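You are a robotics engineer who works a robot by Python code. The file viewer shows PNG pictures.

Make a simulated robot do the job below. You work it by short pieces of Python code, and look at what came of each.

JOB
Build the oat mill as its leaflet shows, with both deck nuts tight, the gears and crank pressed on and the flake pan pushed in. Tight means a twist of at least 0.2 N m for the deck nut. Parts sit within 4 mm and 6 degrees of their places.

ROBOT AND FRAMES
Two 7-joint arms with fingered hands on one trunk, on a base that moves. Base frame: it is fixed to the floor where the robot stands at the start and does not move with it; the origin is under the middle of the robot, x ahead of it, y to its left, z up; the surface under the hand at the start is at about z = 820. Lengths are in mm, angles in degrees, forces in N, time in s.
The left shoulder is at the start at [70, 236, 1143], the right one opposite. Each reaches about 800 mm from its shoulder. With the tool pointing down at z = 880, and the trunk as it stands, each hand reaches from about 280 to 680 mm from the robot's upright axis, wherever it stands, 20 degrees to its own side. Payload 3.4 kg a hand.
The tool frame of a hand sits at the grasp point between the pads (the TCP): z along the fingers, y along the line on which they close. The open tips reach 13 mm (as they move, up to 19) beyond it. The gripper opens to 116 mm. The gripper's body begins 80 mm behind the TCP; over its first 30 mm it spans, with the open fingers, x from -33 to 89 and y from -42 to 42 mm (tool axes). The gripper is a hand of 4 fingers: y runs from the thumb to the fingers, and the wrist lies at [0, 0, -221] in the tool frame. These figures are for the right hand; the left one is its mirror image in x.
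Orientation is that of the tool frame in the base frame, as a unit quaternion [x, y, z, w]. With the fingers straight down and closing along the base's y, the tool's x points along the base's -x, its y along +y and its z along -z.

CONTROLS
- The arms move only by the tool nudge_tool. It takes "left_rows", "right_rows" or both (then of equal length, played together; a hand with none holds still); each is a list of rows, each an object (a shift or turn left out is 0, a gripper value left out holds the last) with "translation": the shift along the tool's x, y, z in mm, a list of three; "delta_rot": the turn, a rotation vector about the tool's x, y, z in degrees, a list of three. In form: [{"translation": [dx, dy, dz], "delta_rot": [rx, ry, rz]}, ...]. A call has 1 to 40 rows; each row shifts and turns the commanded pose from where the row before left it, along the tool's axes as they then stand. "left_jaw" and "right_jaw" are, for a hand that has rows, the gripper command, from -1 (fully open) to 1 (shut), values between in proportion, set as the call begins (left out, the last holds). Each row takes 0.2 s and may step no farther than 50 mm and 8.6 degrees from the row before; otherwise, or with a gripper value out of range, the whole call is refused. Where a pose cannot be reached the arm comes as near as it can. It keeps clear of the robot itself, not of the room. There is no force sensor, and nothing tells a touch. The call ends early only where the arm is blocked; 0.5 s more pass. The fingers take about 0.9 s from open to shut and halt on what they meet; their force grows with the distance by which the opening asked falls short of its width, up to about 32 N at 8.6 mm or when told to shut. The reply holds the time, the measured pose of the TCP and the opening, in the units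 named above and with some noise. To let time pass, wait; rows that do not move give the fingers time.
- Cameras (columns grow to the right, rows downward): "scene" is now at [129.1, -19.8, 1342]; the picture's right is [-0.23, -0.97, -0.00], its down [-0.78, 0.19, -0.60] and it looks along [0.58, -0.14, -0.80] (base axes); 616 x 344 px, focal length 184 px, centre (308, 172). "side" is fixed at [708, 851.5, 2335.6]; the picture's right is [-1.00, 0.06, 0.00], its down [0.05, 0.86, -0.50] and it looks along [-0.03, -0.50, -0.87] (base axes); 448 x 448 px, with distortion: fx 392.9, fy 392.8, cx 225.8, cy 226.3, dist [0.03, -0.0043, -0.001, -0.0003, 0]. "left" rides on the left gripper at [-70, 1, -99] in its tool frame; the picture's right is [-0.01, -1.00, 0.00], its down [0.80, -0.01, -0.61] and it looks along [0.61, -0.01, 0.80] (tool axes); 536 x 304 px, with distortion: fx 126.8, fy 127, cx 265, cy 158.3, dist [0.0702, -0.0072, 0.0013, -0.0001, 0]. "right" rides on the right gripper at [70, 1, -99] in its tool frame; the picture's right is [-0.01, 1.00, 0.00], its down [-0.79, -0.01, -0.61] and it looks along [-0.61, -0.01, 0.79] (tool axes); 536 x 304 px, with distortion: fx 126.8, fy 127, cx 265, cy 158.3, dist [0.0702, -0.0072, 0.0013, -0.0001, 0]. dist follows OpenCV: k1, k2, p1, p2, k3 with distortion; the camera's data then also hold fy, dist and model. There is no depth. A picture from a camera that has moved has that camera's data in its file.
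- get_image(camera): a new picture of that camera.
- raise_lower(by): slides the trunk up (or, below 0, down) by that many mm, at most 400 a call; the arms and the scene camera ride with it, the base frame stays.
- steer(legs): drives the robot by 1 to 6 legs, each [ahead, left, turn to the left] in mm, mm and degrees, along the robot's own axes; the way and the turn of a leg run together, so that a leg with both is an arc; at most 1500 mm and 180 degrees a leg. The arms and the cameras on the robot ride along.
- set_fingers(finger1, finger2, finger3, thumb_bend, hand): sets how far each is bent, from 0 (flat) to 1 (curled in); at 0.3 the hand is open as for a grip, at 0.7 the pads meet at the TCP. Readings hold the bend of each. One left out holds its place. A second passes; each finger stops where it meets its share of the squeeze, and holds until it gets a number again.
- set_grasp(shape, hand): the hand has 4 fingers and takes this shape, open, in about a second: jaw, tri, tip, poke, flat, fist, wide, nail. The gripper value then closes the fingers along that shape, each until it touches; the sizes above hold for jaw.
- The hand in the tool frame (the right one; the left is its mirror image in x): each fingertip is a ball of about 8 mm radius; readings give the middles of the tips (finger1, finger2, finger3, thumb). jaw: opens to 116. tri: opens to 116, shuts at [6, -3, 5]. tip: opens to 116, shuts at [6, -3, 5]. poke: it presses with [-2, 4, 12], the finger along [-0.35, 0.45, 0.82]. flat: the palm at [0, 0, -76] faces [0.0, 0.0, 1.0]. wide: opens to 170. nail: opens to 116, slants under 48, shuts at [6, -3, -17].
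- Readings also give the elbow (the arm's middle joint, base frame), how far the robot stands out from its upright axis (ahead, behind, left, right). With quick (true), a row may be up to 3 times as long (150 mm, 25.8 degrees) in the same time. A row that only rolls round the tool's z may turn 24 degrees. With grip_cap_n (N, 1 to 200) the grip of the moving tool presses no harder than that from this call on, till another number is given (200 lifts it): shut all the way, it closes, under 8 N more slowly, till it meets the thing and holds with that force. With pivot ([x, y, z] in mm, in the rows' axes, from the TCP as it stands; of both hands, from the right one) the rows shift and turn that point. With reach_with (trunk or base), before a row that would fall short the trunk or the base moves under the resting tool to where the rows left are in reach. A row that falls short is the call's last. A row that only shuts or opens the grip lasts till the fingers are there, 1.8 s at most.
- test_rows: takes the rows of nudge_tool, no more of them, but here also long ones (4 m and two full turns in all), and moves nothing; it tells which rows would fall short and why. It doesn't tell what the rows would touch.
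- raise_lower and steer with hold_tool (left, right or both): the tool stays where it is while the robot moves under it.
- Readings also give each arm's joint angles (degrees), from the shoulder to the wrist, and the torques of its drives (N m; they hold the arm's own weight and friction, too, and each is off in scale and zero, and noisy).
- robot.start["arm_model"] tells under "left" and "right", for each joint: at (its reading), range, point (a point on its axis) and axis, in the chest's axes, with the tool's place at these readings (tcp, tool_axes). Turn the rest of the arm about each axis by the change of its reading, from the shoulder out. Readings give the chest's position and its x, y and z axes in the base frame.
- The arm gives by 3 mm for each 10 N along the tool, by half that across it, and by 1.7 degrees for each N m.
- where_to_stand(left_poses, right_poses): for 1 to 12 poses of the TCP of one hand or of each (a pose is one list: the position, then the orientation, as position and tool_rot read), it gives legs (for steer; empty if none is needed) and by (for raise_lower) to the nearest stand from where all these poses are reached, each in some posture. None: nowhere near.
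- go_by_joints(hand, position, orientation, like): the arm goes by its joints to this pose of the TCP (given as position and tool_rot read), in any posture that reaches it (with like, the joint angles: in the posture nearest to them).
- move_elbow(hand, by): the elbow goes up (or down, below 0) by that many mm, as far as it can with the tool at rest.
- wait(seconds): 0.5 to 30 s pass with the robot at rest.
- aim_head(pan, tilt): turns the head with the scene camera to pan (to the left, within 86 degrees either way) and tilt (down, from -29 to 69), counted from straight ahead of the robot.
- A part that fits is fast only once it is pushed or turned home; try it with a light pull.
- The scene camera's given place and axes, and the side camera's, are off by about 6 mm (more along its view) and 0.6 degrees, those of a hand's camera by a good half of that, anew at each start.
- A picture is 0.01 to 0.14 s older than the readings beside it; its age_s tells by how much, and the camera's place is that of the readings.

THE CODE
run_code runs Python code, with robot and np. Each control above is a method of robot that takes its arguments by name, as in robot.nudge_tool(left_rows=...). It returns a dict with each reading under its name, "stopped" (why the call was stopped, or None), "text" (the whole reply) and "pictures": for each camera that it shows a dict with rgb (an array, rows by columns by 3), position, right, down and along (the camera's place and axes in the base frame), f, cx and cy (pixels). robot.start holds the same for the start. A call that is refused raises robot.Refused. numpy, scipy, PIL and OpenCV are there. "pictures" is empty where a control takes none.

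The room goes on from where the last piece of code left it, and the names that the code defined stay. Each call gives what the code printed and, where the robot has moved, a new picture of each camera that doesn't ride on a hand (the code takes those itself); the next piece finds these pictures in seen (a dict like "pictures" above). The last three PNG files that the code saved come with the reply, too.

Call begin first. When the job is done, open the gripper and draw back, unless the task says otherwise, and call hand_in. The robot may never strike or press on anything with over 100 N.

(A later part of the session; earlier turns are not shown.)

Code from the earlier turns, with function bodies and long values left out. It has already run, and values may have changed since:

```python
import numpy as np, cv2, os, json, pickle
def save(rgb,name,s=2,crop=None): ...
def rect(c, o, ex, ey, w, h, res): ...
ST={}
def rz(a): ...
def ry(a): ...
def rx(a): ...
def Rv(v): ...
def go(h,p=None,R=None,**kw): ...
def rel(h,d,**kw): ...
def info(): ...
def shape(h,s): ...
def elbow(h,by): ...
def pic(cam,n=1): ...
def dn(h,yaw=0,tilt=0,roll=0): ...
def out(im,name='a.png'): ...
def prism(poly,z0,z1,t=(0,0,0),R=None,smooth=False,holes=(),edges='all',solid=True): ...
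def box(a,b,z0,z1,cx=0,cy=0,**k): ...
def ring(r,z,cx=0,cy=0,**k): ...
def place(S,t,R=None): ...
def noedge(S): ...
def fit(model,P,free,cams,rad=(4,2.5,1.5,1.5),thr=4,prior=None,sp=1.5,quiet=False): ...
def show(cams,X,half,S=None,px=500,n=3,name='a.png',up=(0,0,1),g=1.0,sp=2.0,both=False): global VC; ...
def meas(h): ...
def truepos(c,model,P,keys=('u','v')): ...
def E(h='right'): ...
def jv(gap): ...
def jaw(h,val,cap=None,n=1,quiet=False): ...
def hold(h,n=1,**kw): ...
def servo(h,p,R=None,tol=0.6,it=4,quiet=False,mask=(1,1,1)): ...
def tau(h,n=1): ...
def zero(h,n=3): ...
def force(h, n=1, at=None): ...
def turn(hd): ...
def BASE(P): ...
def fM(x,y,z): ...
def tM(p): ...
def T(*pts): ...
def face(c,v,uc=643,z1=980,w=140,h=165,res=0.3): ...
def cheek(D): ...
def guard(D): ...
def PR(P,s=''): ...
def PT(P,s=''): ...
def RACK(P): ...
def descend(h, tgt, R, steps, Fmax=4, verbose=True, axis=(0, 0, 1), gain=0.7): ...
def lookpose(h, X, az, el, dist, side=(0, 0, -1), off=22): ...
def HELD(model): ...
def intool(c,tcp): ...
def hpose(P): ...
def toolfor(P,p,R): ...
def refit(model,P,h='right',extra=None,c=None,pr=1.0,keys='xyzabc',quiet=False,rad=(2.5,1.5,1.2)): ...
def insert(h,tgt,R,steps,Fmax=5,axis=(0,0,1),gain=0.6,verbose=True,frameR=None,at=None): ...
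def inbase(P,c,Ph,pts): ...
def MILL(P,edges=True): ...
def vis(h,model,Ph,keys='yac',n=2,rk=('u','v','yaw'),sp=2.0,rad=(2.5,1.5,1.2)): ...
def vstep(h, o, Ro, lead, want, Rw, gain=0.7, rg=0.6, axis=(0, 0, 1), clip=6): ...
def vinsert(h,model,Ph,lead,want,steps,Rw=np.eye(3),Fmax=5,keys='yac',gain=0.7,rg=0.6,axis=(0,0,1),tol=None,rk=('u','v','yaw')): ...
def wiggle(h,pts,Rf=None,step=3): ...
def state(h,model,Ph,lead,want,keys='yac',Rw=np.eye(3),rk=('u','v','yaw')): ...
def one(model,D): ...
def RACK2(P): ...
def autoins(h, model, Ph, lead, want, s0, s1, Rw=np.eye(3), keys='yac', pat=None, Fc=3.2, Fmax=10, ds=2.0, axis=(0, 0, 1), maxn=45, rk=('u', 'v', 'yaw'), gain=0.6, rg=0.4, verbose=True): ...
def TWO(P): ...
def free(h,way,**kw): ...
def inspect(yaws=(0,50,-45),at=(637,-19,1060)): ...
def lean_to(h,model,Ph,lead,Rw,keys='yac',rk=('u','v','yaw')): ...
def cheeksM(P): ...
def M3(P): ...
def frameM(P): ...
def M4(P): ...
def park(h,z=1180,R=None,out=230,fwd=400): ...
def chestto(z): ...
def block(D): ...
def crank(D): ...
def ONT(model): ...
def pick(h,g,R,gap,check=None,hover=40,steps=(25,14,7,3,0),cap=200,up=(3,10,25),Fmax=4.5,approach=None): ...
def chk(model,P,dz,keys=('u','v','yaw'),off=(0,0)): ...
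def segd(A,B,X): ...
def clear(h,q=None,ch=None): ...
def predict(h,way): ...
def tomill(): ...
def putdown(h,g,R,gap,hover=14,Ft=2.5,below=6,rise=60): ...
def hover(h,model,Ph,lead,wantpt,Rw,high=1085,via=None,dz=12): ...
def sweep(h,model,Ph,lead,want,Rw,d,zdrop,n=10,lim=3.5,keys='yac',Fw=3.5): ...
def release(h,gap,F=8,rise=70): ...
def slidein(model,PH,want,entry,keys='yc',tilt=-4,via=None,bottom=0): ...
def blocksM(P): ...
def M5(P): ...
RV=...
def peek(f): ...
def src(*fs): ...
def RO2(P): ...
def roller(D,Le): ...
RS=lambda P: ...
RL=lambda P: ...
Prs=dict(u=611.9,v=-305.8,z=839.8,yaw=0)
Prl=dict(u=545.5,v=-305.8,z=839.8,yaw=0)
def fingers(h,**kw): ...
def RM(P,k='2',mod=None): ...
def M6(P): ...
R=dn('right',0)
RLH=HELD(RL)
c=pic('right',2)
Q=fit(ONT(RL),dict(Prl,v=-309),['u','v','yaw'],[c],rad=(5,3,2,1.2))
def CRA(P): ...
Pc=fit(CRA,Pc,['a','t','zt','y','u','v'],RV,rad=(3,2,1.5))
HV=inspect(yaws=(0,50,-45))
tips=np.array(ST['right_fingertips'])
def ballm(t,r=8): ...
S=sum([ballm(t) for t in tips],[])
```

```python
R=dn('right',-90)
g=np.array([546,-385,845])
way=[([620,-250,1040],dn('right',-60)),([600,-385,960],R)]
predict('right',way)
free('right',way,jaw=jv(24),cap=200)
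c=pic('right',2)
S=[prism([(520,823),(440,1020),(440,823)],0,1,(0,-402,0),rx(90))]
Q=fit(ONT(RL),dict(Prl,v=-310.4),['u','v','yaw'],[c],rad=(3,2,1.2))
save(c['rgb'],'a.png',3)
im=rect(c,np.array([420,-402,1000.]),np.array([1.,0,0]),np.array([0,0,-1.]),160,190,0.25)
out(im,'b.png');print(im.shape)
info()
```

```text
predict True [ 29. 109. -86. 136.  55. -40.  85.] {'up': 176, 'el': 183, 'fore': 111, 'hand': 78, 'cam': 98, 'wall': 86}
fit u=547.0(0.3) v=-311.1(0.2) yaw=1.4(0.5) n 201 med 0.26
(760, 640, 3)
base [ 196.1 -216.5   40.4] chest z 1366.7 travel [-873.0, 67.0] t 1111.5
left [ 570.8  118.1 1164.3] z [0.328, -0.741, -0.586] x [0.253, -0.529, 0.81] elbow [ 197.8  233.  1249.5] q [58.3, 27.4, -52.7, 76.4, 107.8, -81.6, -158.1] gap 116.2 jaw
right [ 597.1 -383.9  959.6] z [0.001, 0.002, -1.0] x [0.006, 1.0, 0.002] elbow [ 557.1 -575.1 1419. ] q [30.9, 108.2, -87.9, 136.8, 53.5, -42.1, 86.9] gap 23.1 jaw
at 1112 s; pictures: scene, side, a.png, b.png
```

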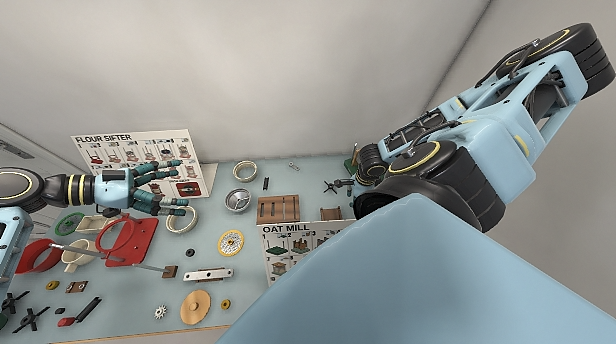

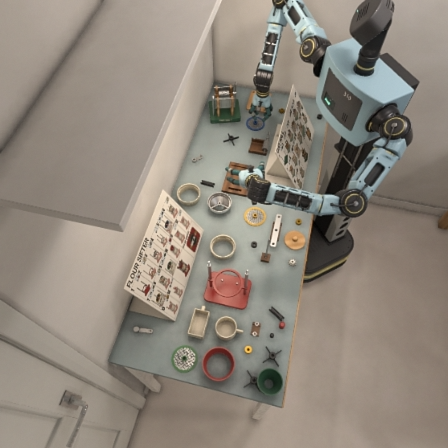

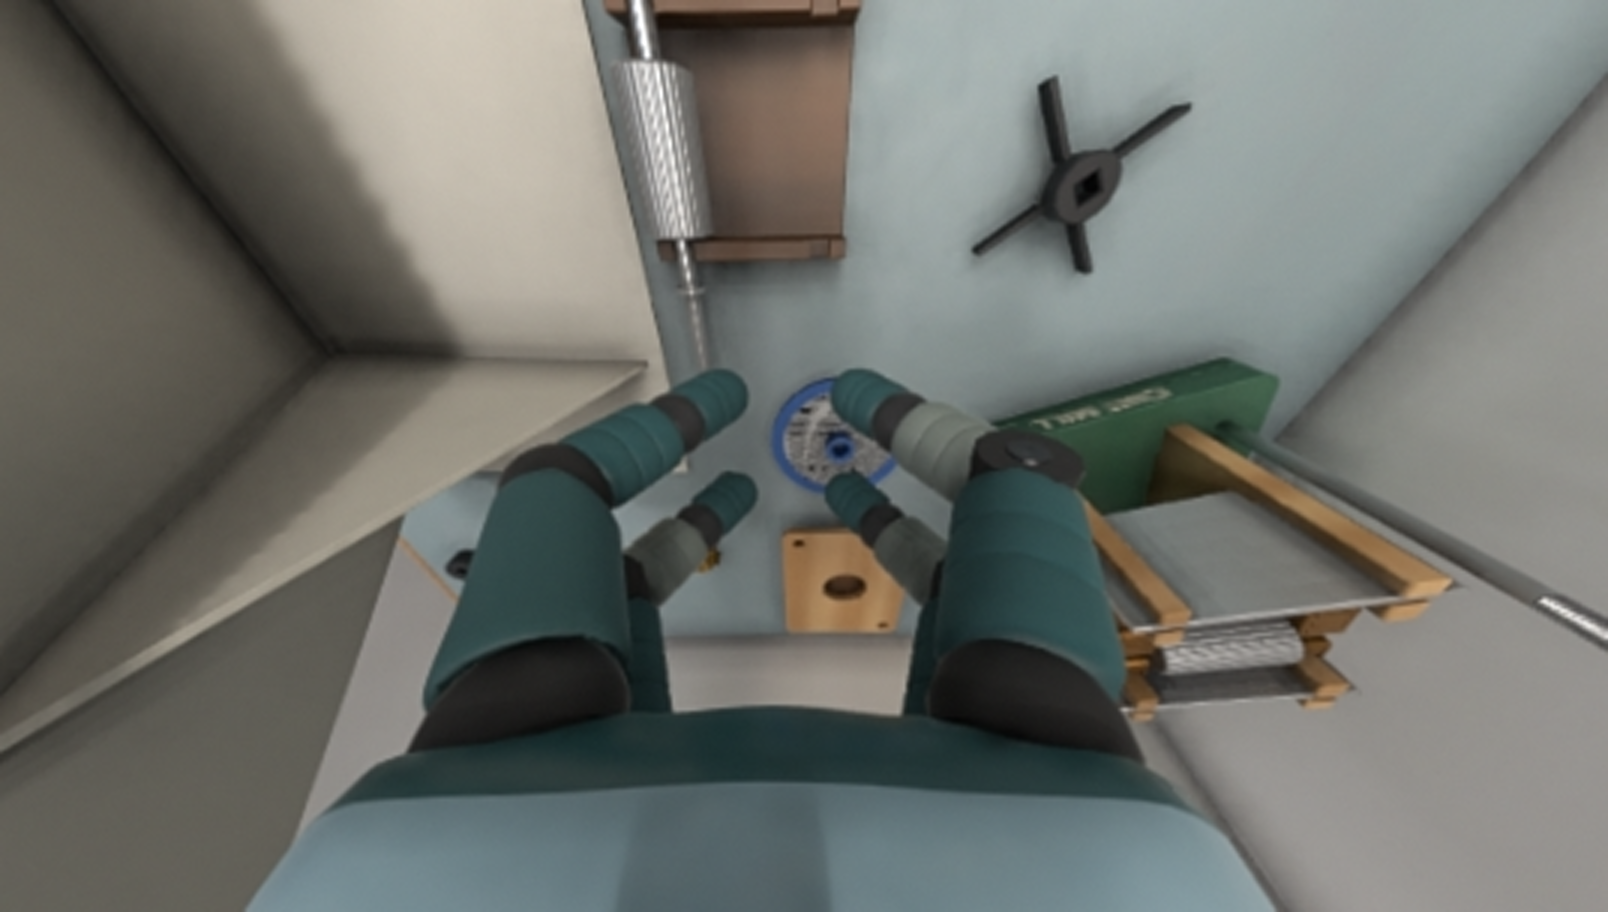

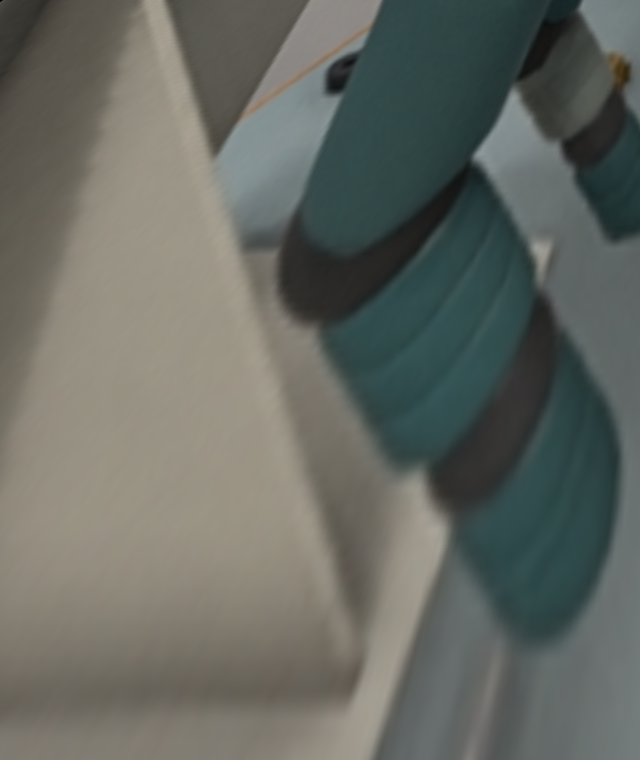

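```python
R=ry(20)@dn('right',-90);zt=R[:,2]
Prl.update(v=-310.6,u=546.2)
g=np.array([Prl['u'],Prl['v']-75,839.8])-5.5*zt
way=[(g-zt*60,R),(g-zt*35,R)];predict('right',way+[(g,R)])
free('right',way,step=20);servo('right',g-zt*28,R,tol=1.0);zero('right')
print(descend('right',g,R,[19,12,6,3,0],Fmax=5,axis=-zt))
servo('right',g,R,tol=0.6,it=3);print(force('right'))
c=pic('right',2)
Q=fit(ONT(RL),Prl,['u','v','yaw'],[c],rad=(3,2,1.2))
tips=np.array(ST['right_fingertips']);p,Rt=c['tcp']
print([ (p+Rt@t).round(1) for t in tips])
show([c],[546,-355,840],75,ONT(RL)(Q),px=1000,n=1,up=(0,-1,0))
```

```text
predict True [ 24.  84. -90. 109.  80. -39.  62.] {'up': 197, 'el': 195, 'fore': 100, 'hand': 87, 'cam': 120, 'wall': 89}
servo right [ 557.3 -385.7  871.8] e [ 0.2  0.  -0.5] [-0.1  0.  -0.1] n 1
 s 19 e [ 7.6 -1.2 16.2] F [ 0.2 -0.1  2.4]
 s 12 e [ 5.1  0.3 11.6] F [ 0.5 -0.3  2.4]
 s 6 e [ 1.1 -0.3  5.8] F [ 0.5 -0.1  2.3]
 s 3 e [1.7 0.1 2.8] F [-0.1  0.   0.5]
 s 0 e [0.6 0.3 0.6] F [ 0.7 -0.1  2.8]
True
servo right [ 547.7 -385.6  845.5] e [ 0.4  0.  -0.5] [-0.1  0.3 -0.1] n 3
[ 0.2  0.1 -1.6]
fit u=546.0(0.2) v=-310.5(0.2) yaw=-0.3(0.2) n 228 med 0.21
[array([ 565. , -365.3,  834.1]), array([ 563.3, -404.5,  834.9]), array([ 527. , -404.1,  847.2]), array([ 527.5, -366.8,  848.2])]
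at 1120 s; pictures: scene, side, a.png
```

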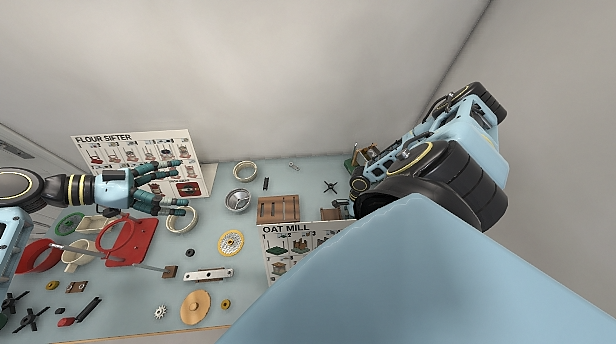

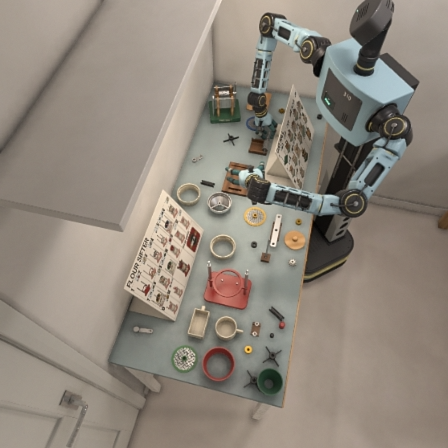

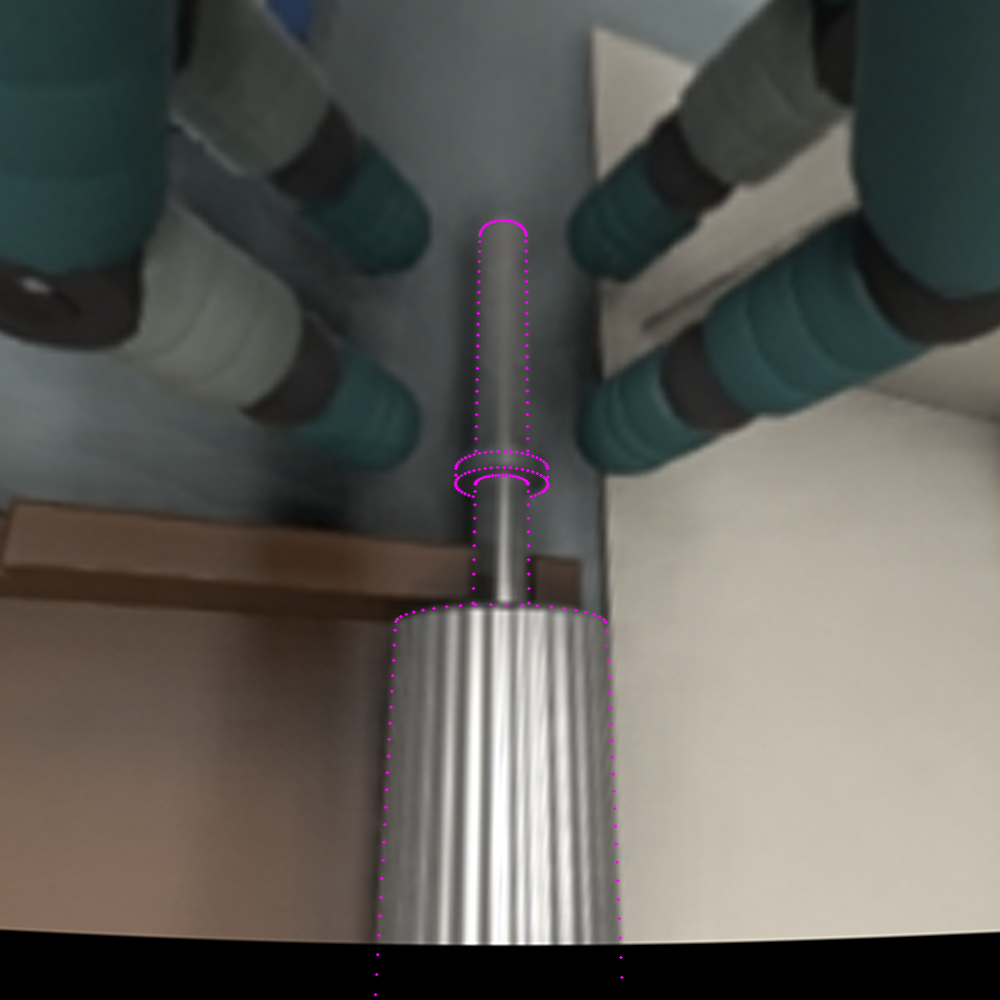

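```python
g=g+zt*0.7;servo('right',g,R,tol=0.6,it=3);zero('right')
jaw('right',1,cap=200,n=3);print(force('right'))
c0=pic('right',2);m=meas('right')
p,Rt=c0['tcp'];t=Rt.T@(np.array([546.0,-310.5,839.8])-p);RD=dn('right',-90).T
PH=dict(x=t[0],y=t[1],z=t[2],a=0,b=0,c=0,R0=RD);print(t)
PH0=refit(RLH,PH,c=c0,keys='xyzbc',pr=2)
print(descend('right',m[0],m[1],[2,5,8],Fmax=10))
for i in range(3):
    hold('right',4);c=pic('right',2);PH=refit(RLH,PH0,c=c,keys='xyzbc',pr=2,rad=(4,2.5,1.5,1.2));print(ST['right_fingertips'],force('right'))
show([c0,c],[546,-355,843],75,place(RLH(PH),*c['tcp']),px=900,n=2,up=(0,-1,0))
```

```text
servo right [ 546.9 -386.5  844.4] e [ 0.9  0.8 -0.1] [-0.3  0.1 -0.2] n 3
right jaw 1 gap 3.3 tips [[19.4, 4.4, 2.8], [-19.1, 2.6, 1.6], [-19.4, -3.4, 1.9], [19.5, -1.3, 0.5]]
[ 0.2 -0.2 -1.6]
[75.8  0.5  4.8]
fit x=75.7(0.4) y=-0.2(0.2) z=5.6(1.2) b=-7.1(1.9) c=0.6(0.3) n 115 med 0.22
 s 2 e [1.1 0.4 1.4] F [ 0.1  0.2 -0.9]
 s 5 e [-1.1 -1.   4.7] F [-0.1  0.6 -1.9]
 s 8 e [-0.7 -0.2  9. ] F [-0.3 -0.1 -3.1]
True
fit x=68.8(0.4) y=-0.4(0.1) z=23.9(0.8) b=-16.6(1.0) c=0.5(0.2) n 133 med 0.11
[[19.5, 4.9, 4.0], [-19.5, 3.6, 4.7], [-19.2, -3.8, 3.7], [18.1, -2.0, 1.3]] [ 0.  -0.2 -0.8]
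fit x=68.9(0.4) y=-0.3(0.1) z=23.7(0.8) b=-16.5(1.1) c=0.6(0.2) n 132 med 0.09
[[19.5, 4.9, 4.0], [-19.5, 3.6, 4.7], [-19.2, -3.8, 3.7], [18.1, -2.0, 1.3]] [-0.1 -0.1 -1.4]
fit x=68.8(0.5) y=-0.3(0.1) z=23.5(0.9) b=-17.1(1.6) c=0.6(0.2) n 130 med 0.11
[[19.5, 4.9, 4.0], [-19.5, 3.6, 4.7], [-19.2, -3.8, 3.7], [18.1, -2.0, 1.3]] [ 0.  -0.1 -1.4]
at 1131 s; pictures: scene, side, a.png
```

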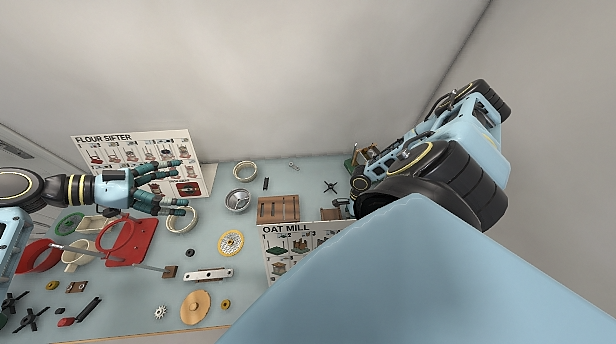

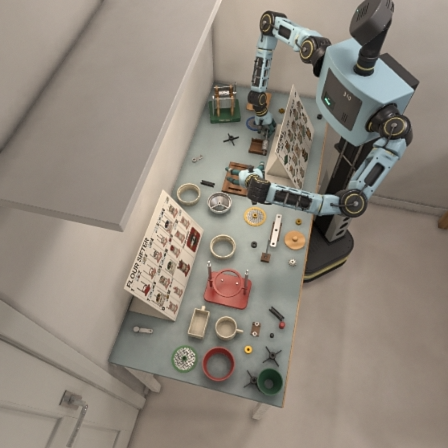

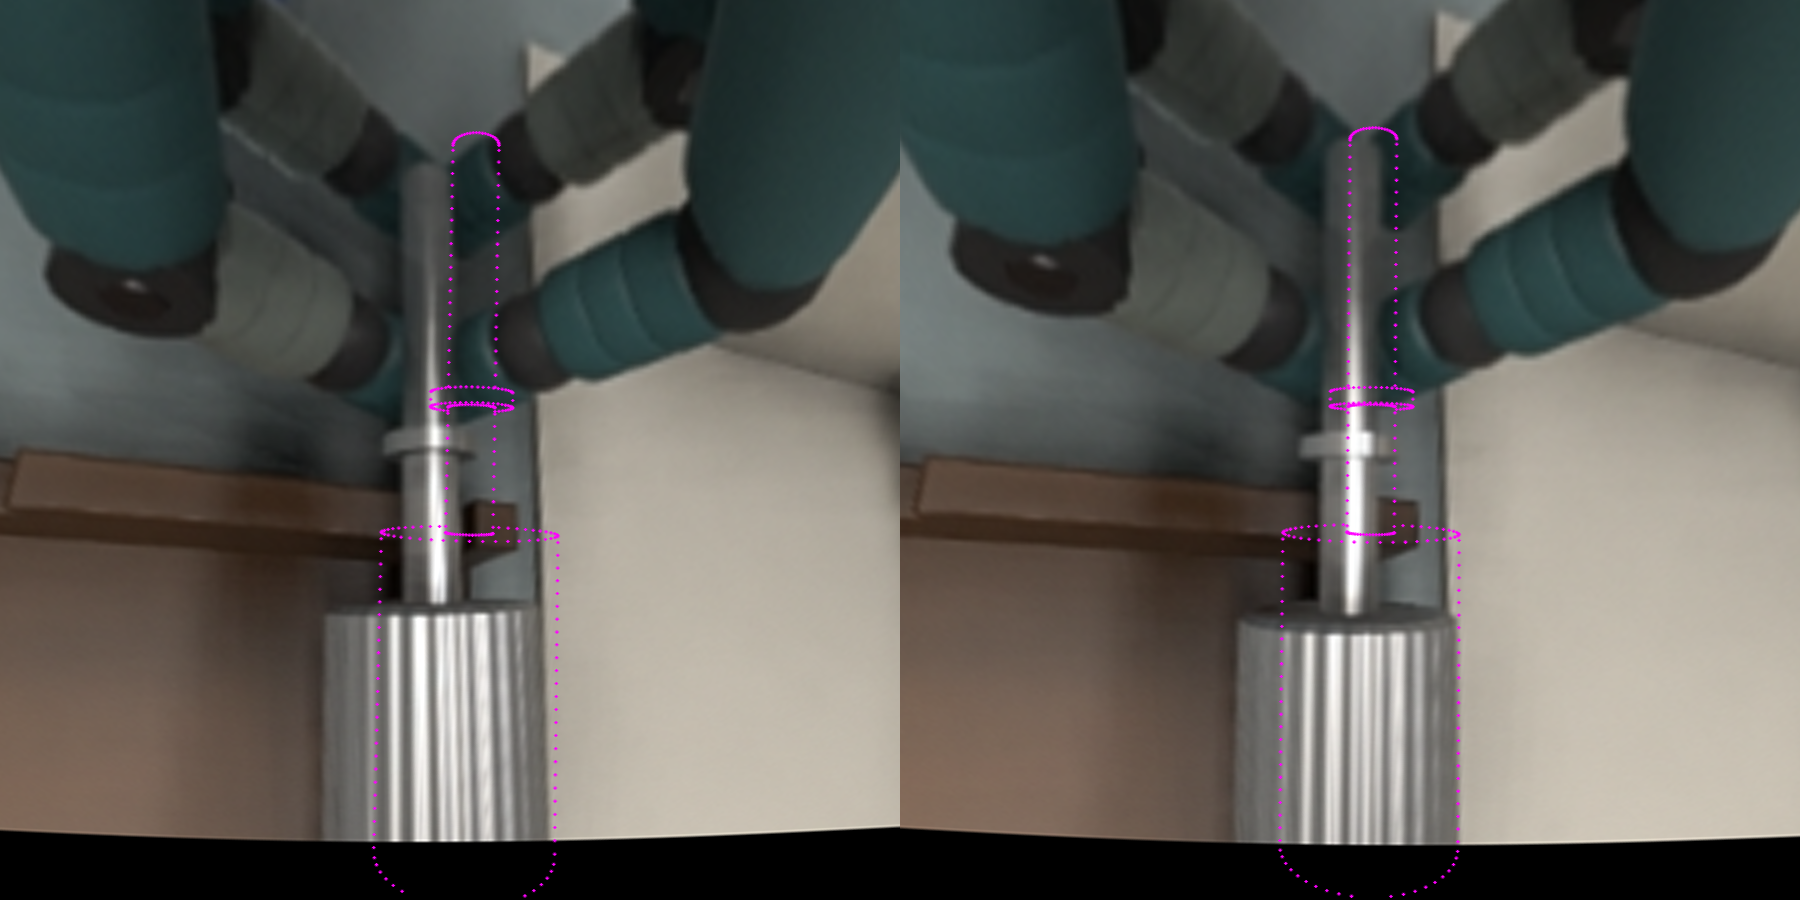

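```python
go('right',g+[0,0,-1],R,step=3,tol=15)
for gp in (4,9,15,24): jaw('right',jv(gp),cap=200,n=2)
print(force('right'))
servo('right',g-zt*3,R,tol=0.8,it=3)
c=pic('right',2)
Q=fit(ONT(RL),Prl,['u','v','yaw'],[c],rad=(6,4,2,1.2))
show([c],[546,-355,840],75,ONT(RL)(Q),px=800,n=1,up=(0,-1,0))
```

```text
right jaw 0.93 gap 2.9 tips [[19.5, 10.0, 4.7], [-18.4, 8.8, 5.4], [-19.1, -10.0, 5.2], [17.9, -9.4, 5.5]]
right jaw 0.84 gap 8.1 tips [[18.6, 11.9, 5.3], [-19.2, 12.5, 4.5], [-19.9, -12.4, 5.1], [18.0, -12.5, 4.9]]
right jaw 0.74 gap 13.8 tips [[18.2, 14.9, 5.1], [-19.6, 14.8, 4.9], [-19.3, -16.2, 6.0], [17.9, -14.6, 5.4]]
right jaw 0.59 gap 22.9 tips [[18.6, 19.2, 5.5], [-18.6, 20.5, 5.7], [-19.3, -19.6, 5.9], [17.8, -19.6, 4.6]]
[ 0.  -0.   0.3]
servo right [ 548.8 -385.9  846.8] e [0.  0.2 0.4] [ 0.2  0.1 -0.1] n 1
fit u=545.7(0.2) v=-307.0(0.2) yaw=2.0(0.3) n 121 med 0.28
at 1136 s; pictures: scene, side, a.png
```

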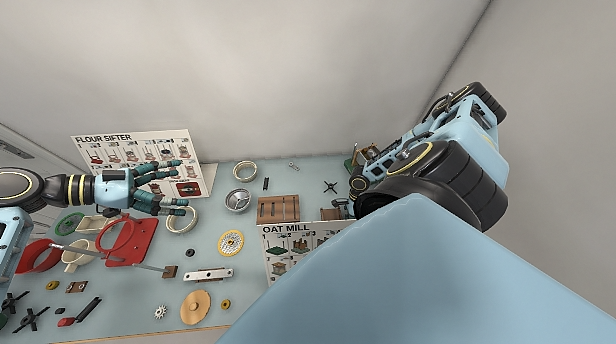

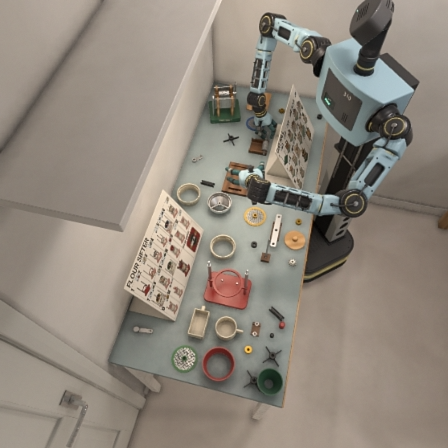

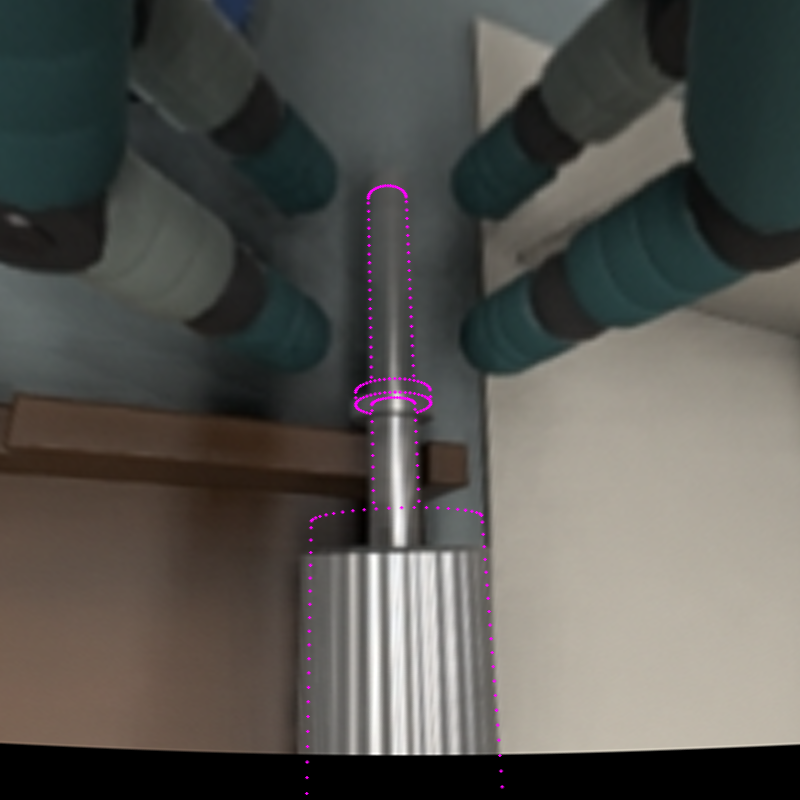

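```python
free('right',[(g-zt*45,R),([585,-345,925],dn('right',-90))],step=20)
c1=pic('right',2)
free('right',[([605,-320,915],dn('right',0))],step=20)
c2=pic('right',2)
def RLP(P): return place(RL(P),(P['u'],P['v'],P['z']),rz(P['yaw'])@rx(P['p']))
Q=fit(RLP,dict(Prl,v=-301,p=0),['u','v','z','yaw','p'],[c1,c2],rad=(5,3,2,1.2))
show([c1,c2],[546,-325,840],85,RLP(Q),px=800,n=2,both=True)
```

```text
fit u=550.2(0.7) v=-301.5(0.2) z=848.6(1.6) yaw=7.3(0.7) p=-4.5(1.1) n 326 med 0.28
at 1145 s; pictures: scene, side, a.png
```

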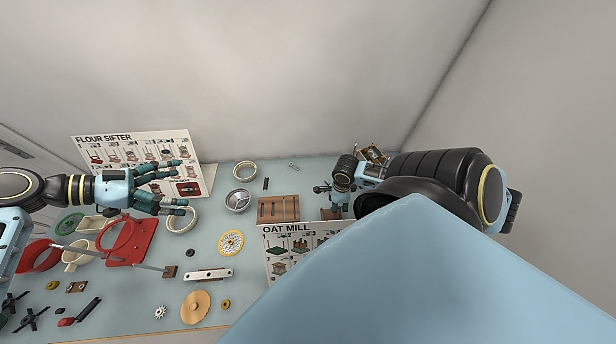

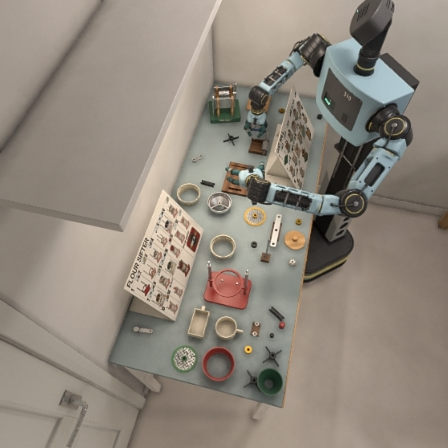

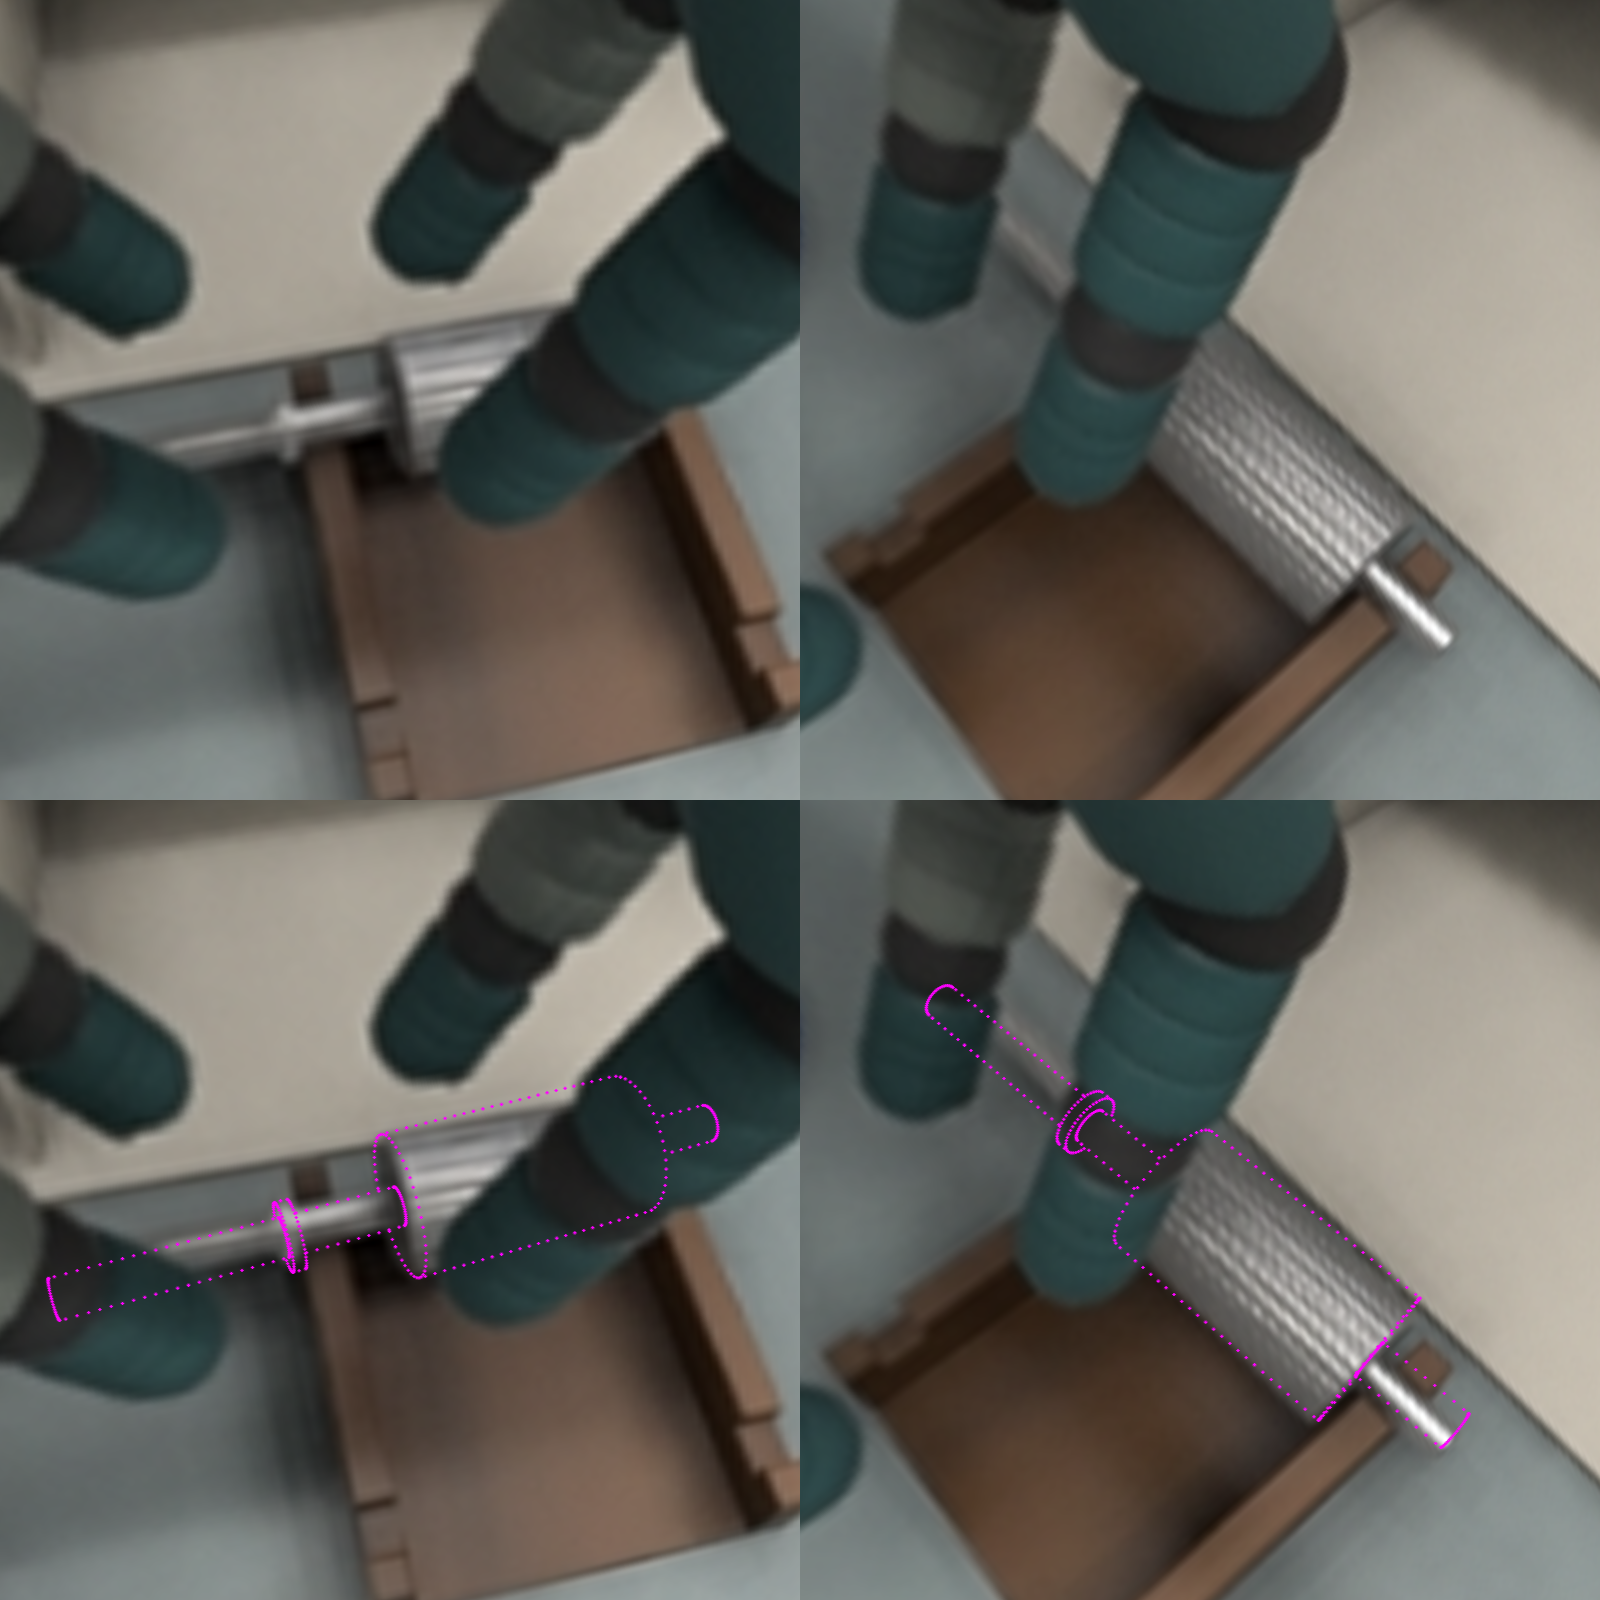

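```python
Prl.update(v=-303.0,u=546.0)
g=np.array([Prl['u'],Prl['v']-75,839.8])-5.5*zt
free('right',[([585,-345,925],dn('right',-90)),(g-zt*50,R),(g-zt*30,R)],step=25);servo('right',g-zt*22,R,tol=1.0);zero('right')
c=pic('right',2);Q=fit(ONT(RL),Prl,['u','v'],[c],rad=(4,2,1.2))
g=np.array([546.0,Q['v']-74.5,839.8])-6.2*zt
print(descend('right',g,R,[12,6,3,0],Fmax=5,axis=-zt))
servo('right',g,R,tol=0.6,it=4);zero('right')
c=pic('right',2);Q=fit(ONT(RL),Q,['u','v'],[c],rad=(3,2,1.2));Prl.update(v=Q['v'])
jaw('right',jv(15),cap=200,n=2);jaw('right',jv(10),cap=200,n=2);jaw('right',jv(6),cap=200,n=2);print(force('right'))
c0=pic('right',2);tips=np.array(ST['right_fingertips']);p,Rt=c0['tcp']
print([ (p+Rt@t).round(1) for t in tips])
show([c,c0],[546,-355,840],65,ONT(RL)(Q),px=800,n=2,up=(0,-1,0))
```

```text
servo right [ 555.8 -378.5  865.2] e [-0.5  0.4  0.4] [-0.1  0.3  0.1] n 2
fit u=544.8(0.2) v=-303.2(0.3) n 136 med 0.26
 s 12 e [ 4.4 -1.6 11.8] F [ 0.  -0.5  1.9]
 s 6 e [2. 1. 6.] F [ 0.1 -0.7  1.4]
 s 3 e [0.9 0.8 2.9] F [ 0.2 -0.5  1.9]
 s 0 e [ 0.4  0.6 -0.8] F [0.1 0.1 1.1]
True
servo right [ 549.3 -378.3  843.5] e [-1.2  0.5  2.1] [ 0.3 -0.1  0.2] n 4
fit u=545.0(0.2) v=-301.9(0.2) n 90 med 0.34
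right jaw 0.74 gap 14.1 tips [[19.1, 14.2, 3.1], [-19.7, 13.8, 4.9], [-18.8, -14.1, 5.0], [17.9, -15.4, 4.1]]
right jaw 0.83 gap 9.5 tips [[18.7, 12.2, 5.6], [-19.1, 12.0, 3.9], [-19.1, -13.0, 3.8], [18.0, -13.6, 4.4]]
right jaw 0.9 gap 8.3 tips [[18.5, 8.9, 3.8], [-18.2, 8.8, 2.9], [-18.5, -9.4, 2.6], [18.0, -10.4, 3.5]]
[-1.  -0.9 -2.1]
[array([ 556.2, -360.3,  836.4]), array([ 556.2, -397. ,  837.4]), array([ 539.2, -397.2,  843.9]), array([ 538.2, -360.7,  843.3])]
at 1163 s; pictures: scene, side, a.png
```

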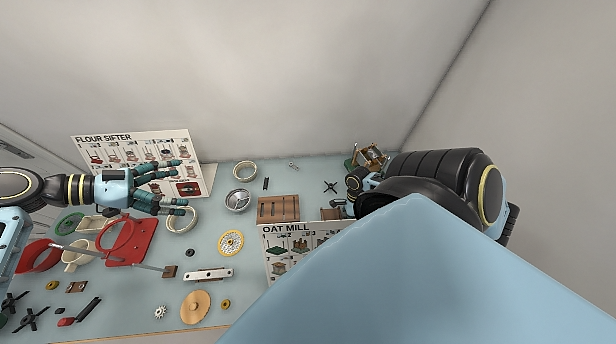

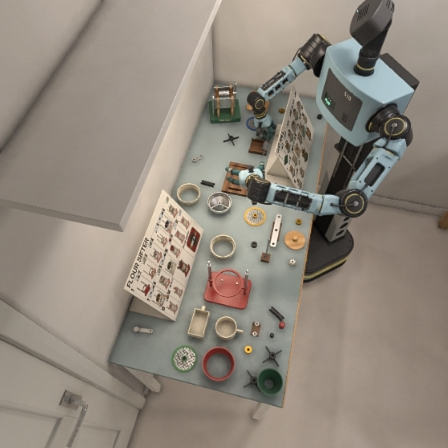

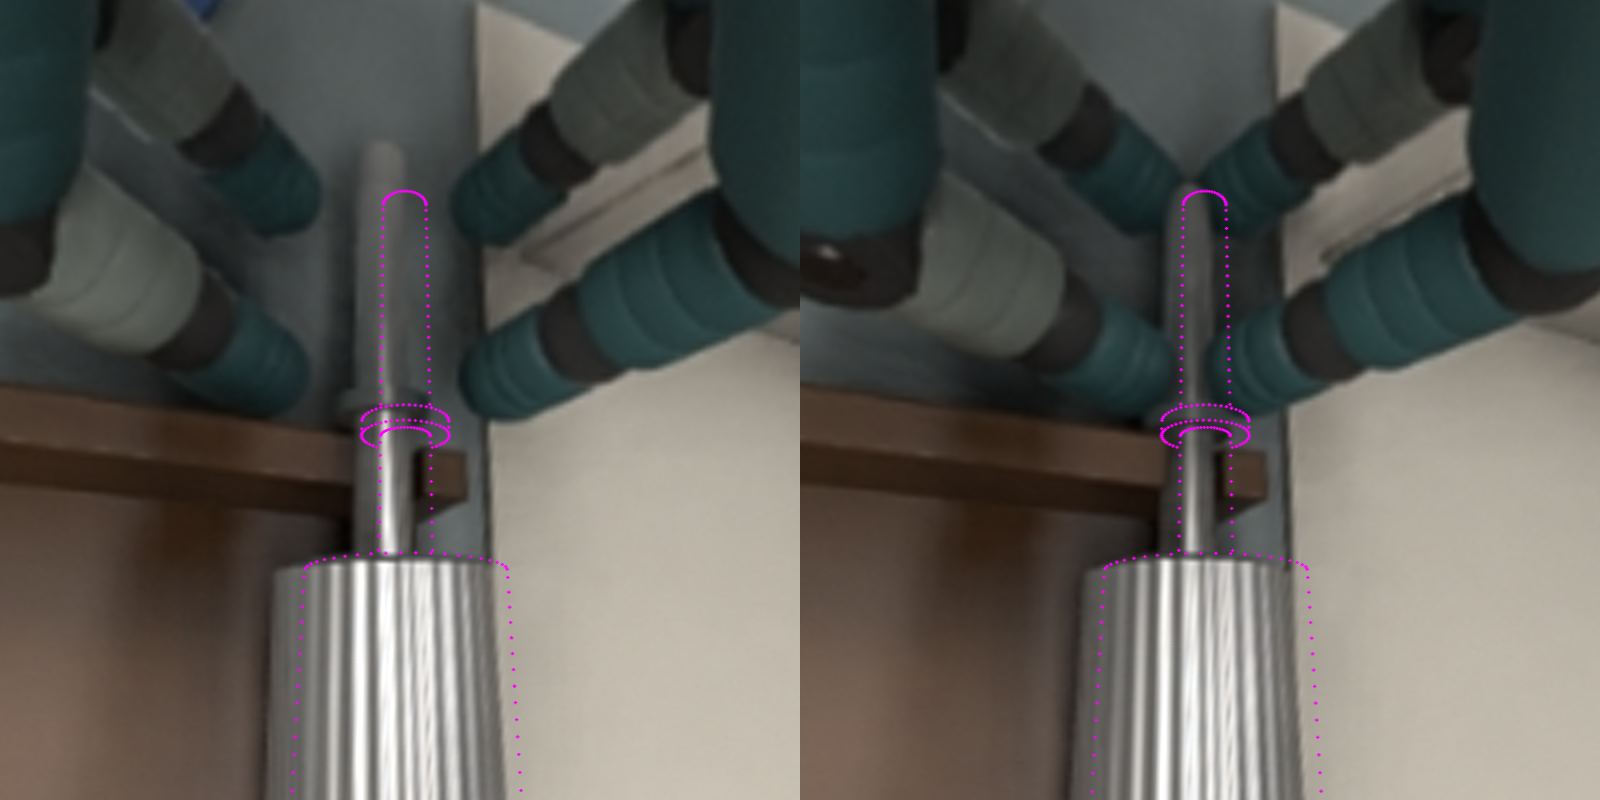

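```python
info();print(clear('right'))
hold('right',3);c0=pic('right',2);print(c0['tcp'][0]-g,ST['right_fingertips'],force('right'))
Q=fit(RLP,dict(Prl,p=0,u=547),['u','v','z','yaw','p'],[c0],rad=(4,2,1.2),prior=dict(z=1,p=2))
show([c0],[546,-355,840],65,RLP(Q),px=900,n=1,up=(0,-1,0),both=True)
```

```text
base [ 196.1 -216.5   40.4] chest z 1365.3 travel [-873.0, 67.0] t 1162.6
left [ 570.5  117.8 1164.4] z [0.328, -0.74, -0.587] x [0.254, -0.529, 0.81] elbow [ 195.9  232.6 1246.3] q [58.3, 27.4, -52.7, 76.3, 107.8, -81.7, -158.1] gap 116.2 jaw
right [ 549.2 -379.4  843.8] z [-0.339, -0.001, -0.941] x [0.008, 1.0, -0.003] elbow [ 421.9 -560.4 1190.7] q [-42.9, 36.9, 9.2, 108.9, 50.1, -82.0, 42.1] gap 8.3 jaw
{'up': 77, 'el': 62, 'fore': 8, 'hand': 103, 'cam': 146, 'wall': 93}
[ 1.  -0.8 -2.5] [[18.5, 8.9, 3.8], [-18.2, 8.8, 2.9], [-19.2, -9.6, 3.3], [18.0, -10.4, 3.5]] [-0.5 -0.7 -1.1]
fit u=547.7(0.2) v=-300.9(0.2) z=839.8(0.5) yaw=0.7(0.4) p=-0.6(0.7) n 157 med 0.21
at 1164 s; pictures: scene, side, a.png
```

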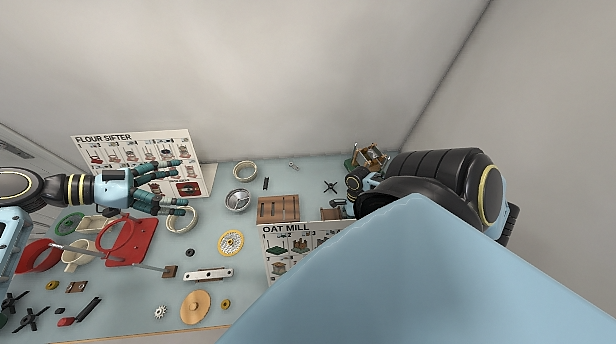

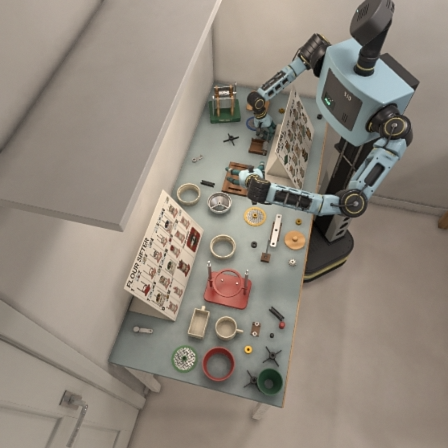

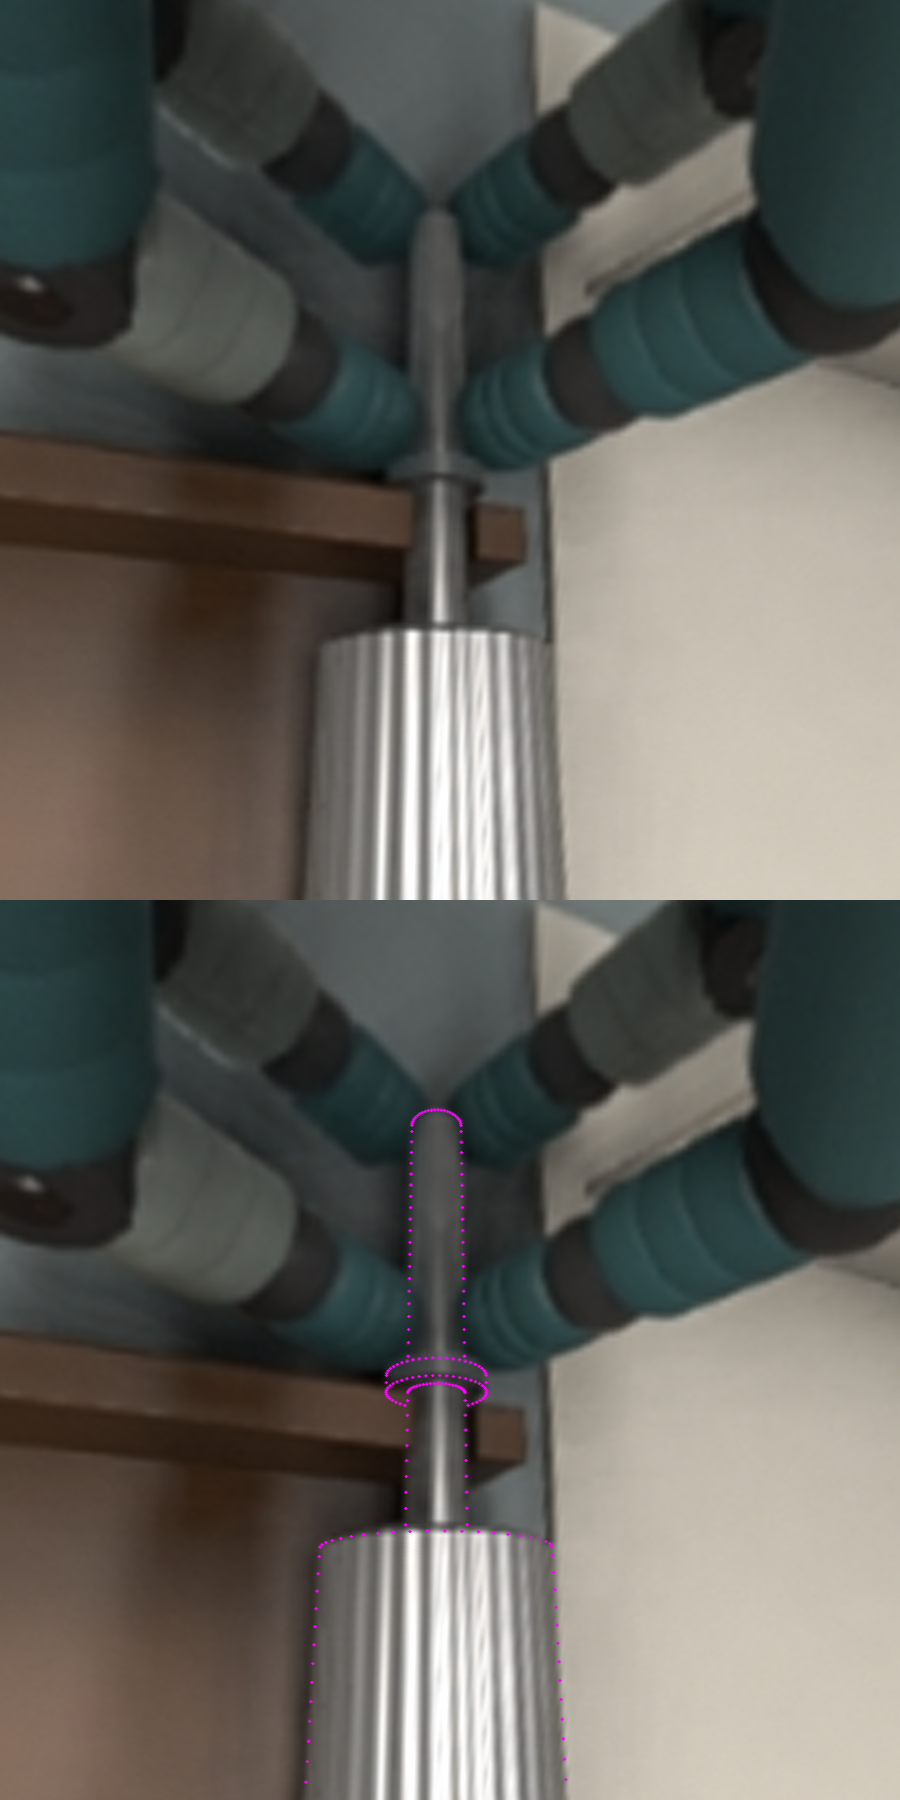

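```python
jaw('right',jv(24),cap=200,n=2)
free('right',[(g-zt*45,R)],step=15)
print(clear('right'))
elbow('right',200);print(clear('right'));info()
c=pic('right',2)
Q=fit(RLP,dict(Q,p=0),['u','v','z','yaw','p'],[c],rad=(4,2,1.2),prior=dict(z=1,p=2))
show([c],[546,-345,840],75,RLP(Q),px=800,n=1,up=(0,-1,0))
```

```text
right jaw 0.59 gap 24.0 tips [[19.5, 19.7, 3.8], [-19.0, 19.4, 5.4], [-19.0, -20.0, 5.4], [18.6, -20.1, 5.3]]
{'up': 91, 'el': 76, 'fore': 35, 'hand': 101, 'cam': 136, 'wall': 83}
right hand out of reach, approached as far as the arm can: row 1
elbow [ 571.8 -566.  1329.2] q [-66.9, 83.7, 10.3, 115.8, 79.6, -49.5, 60.3] pos [ 562.8 -377.4  888.7]
{'up': 202, 'el': 201, 'fore': 113, 'hand': 101, 'cam': 136, 'wall': 89}
base [ 196.1 -216.5   40.4] chest z 1365.1 travel [-873.0, 67.0] t 1167.9
left [ 569.8  117.7 1163.2] z [0.328, -0.739, -0.588] x [0.253, -0.531, 0.809] elbow [ 197.1  233.1 1246.6] q [58.3, 27.5, -52.7, 76.6, 107.8, -81.7, -157.9] gap 116.2 jaw
right [ 562.8 -377.4  888.7] z [-0.338, 0.01, -0.941] x [0.003, 1.0, 0.009] elbow [ 571.8 -566.  1329.2] q [-66.9, 83.7, 10.3, 115.8, 79.6, -49.5, 60.3] gap 23.4 jaw
fit u=548.4(0.6) v=-299.7(0.4) z=846.5(1.7) yaw=-0.1(0.4) p=2.4(0.9) n 216 med 0.17
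at 1168 s; pictures: scene, side, a.png
```

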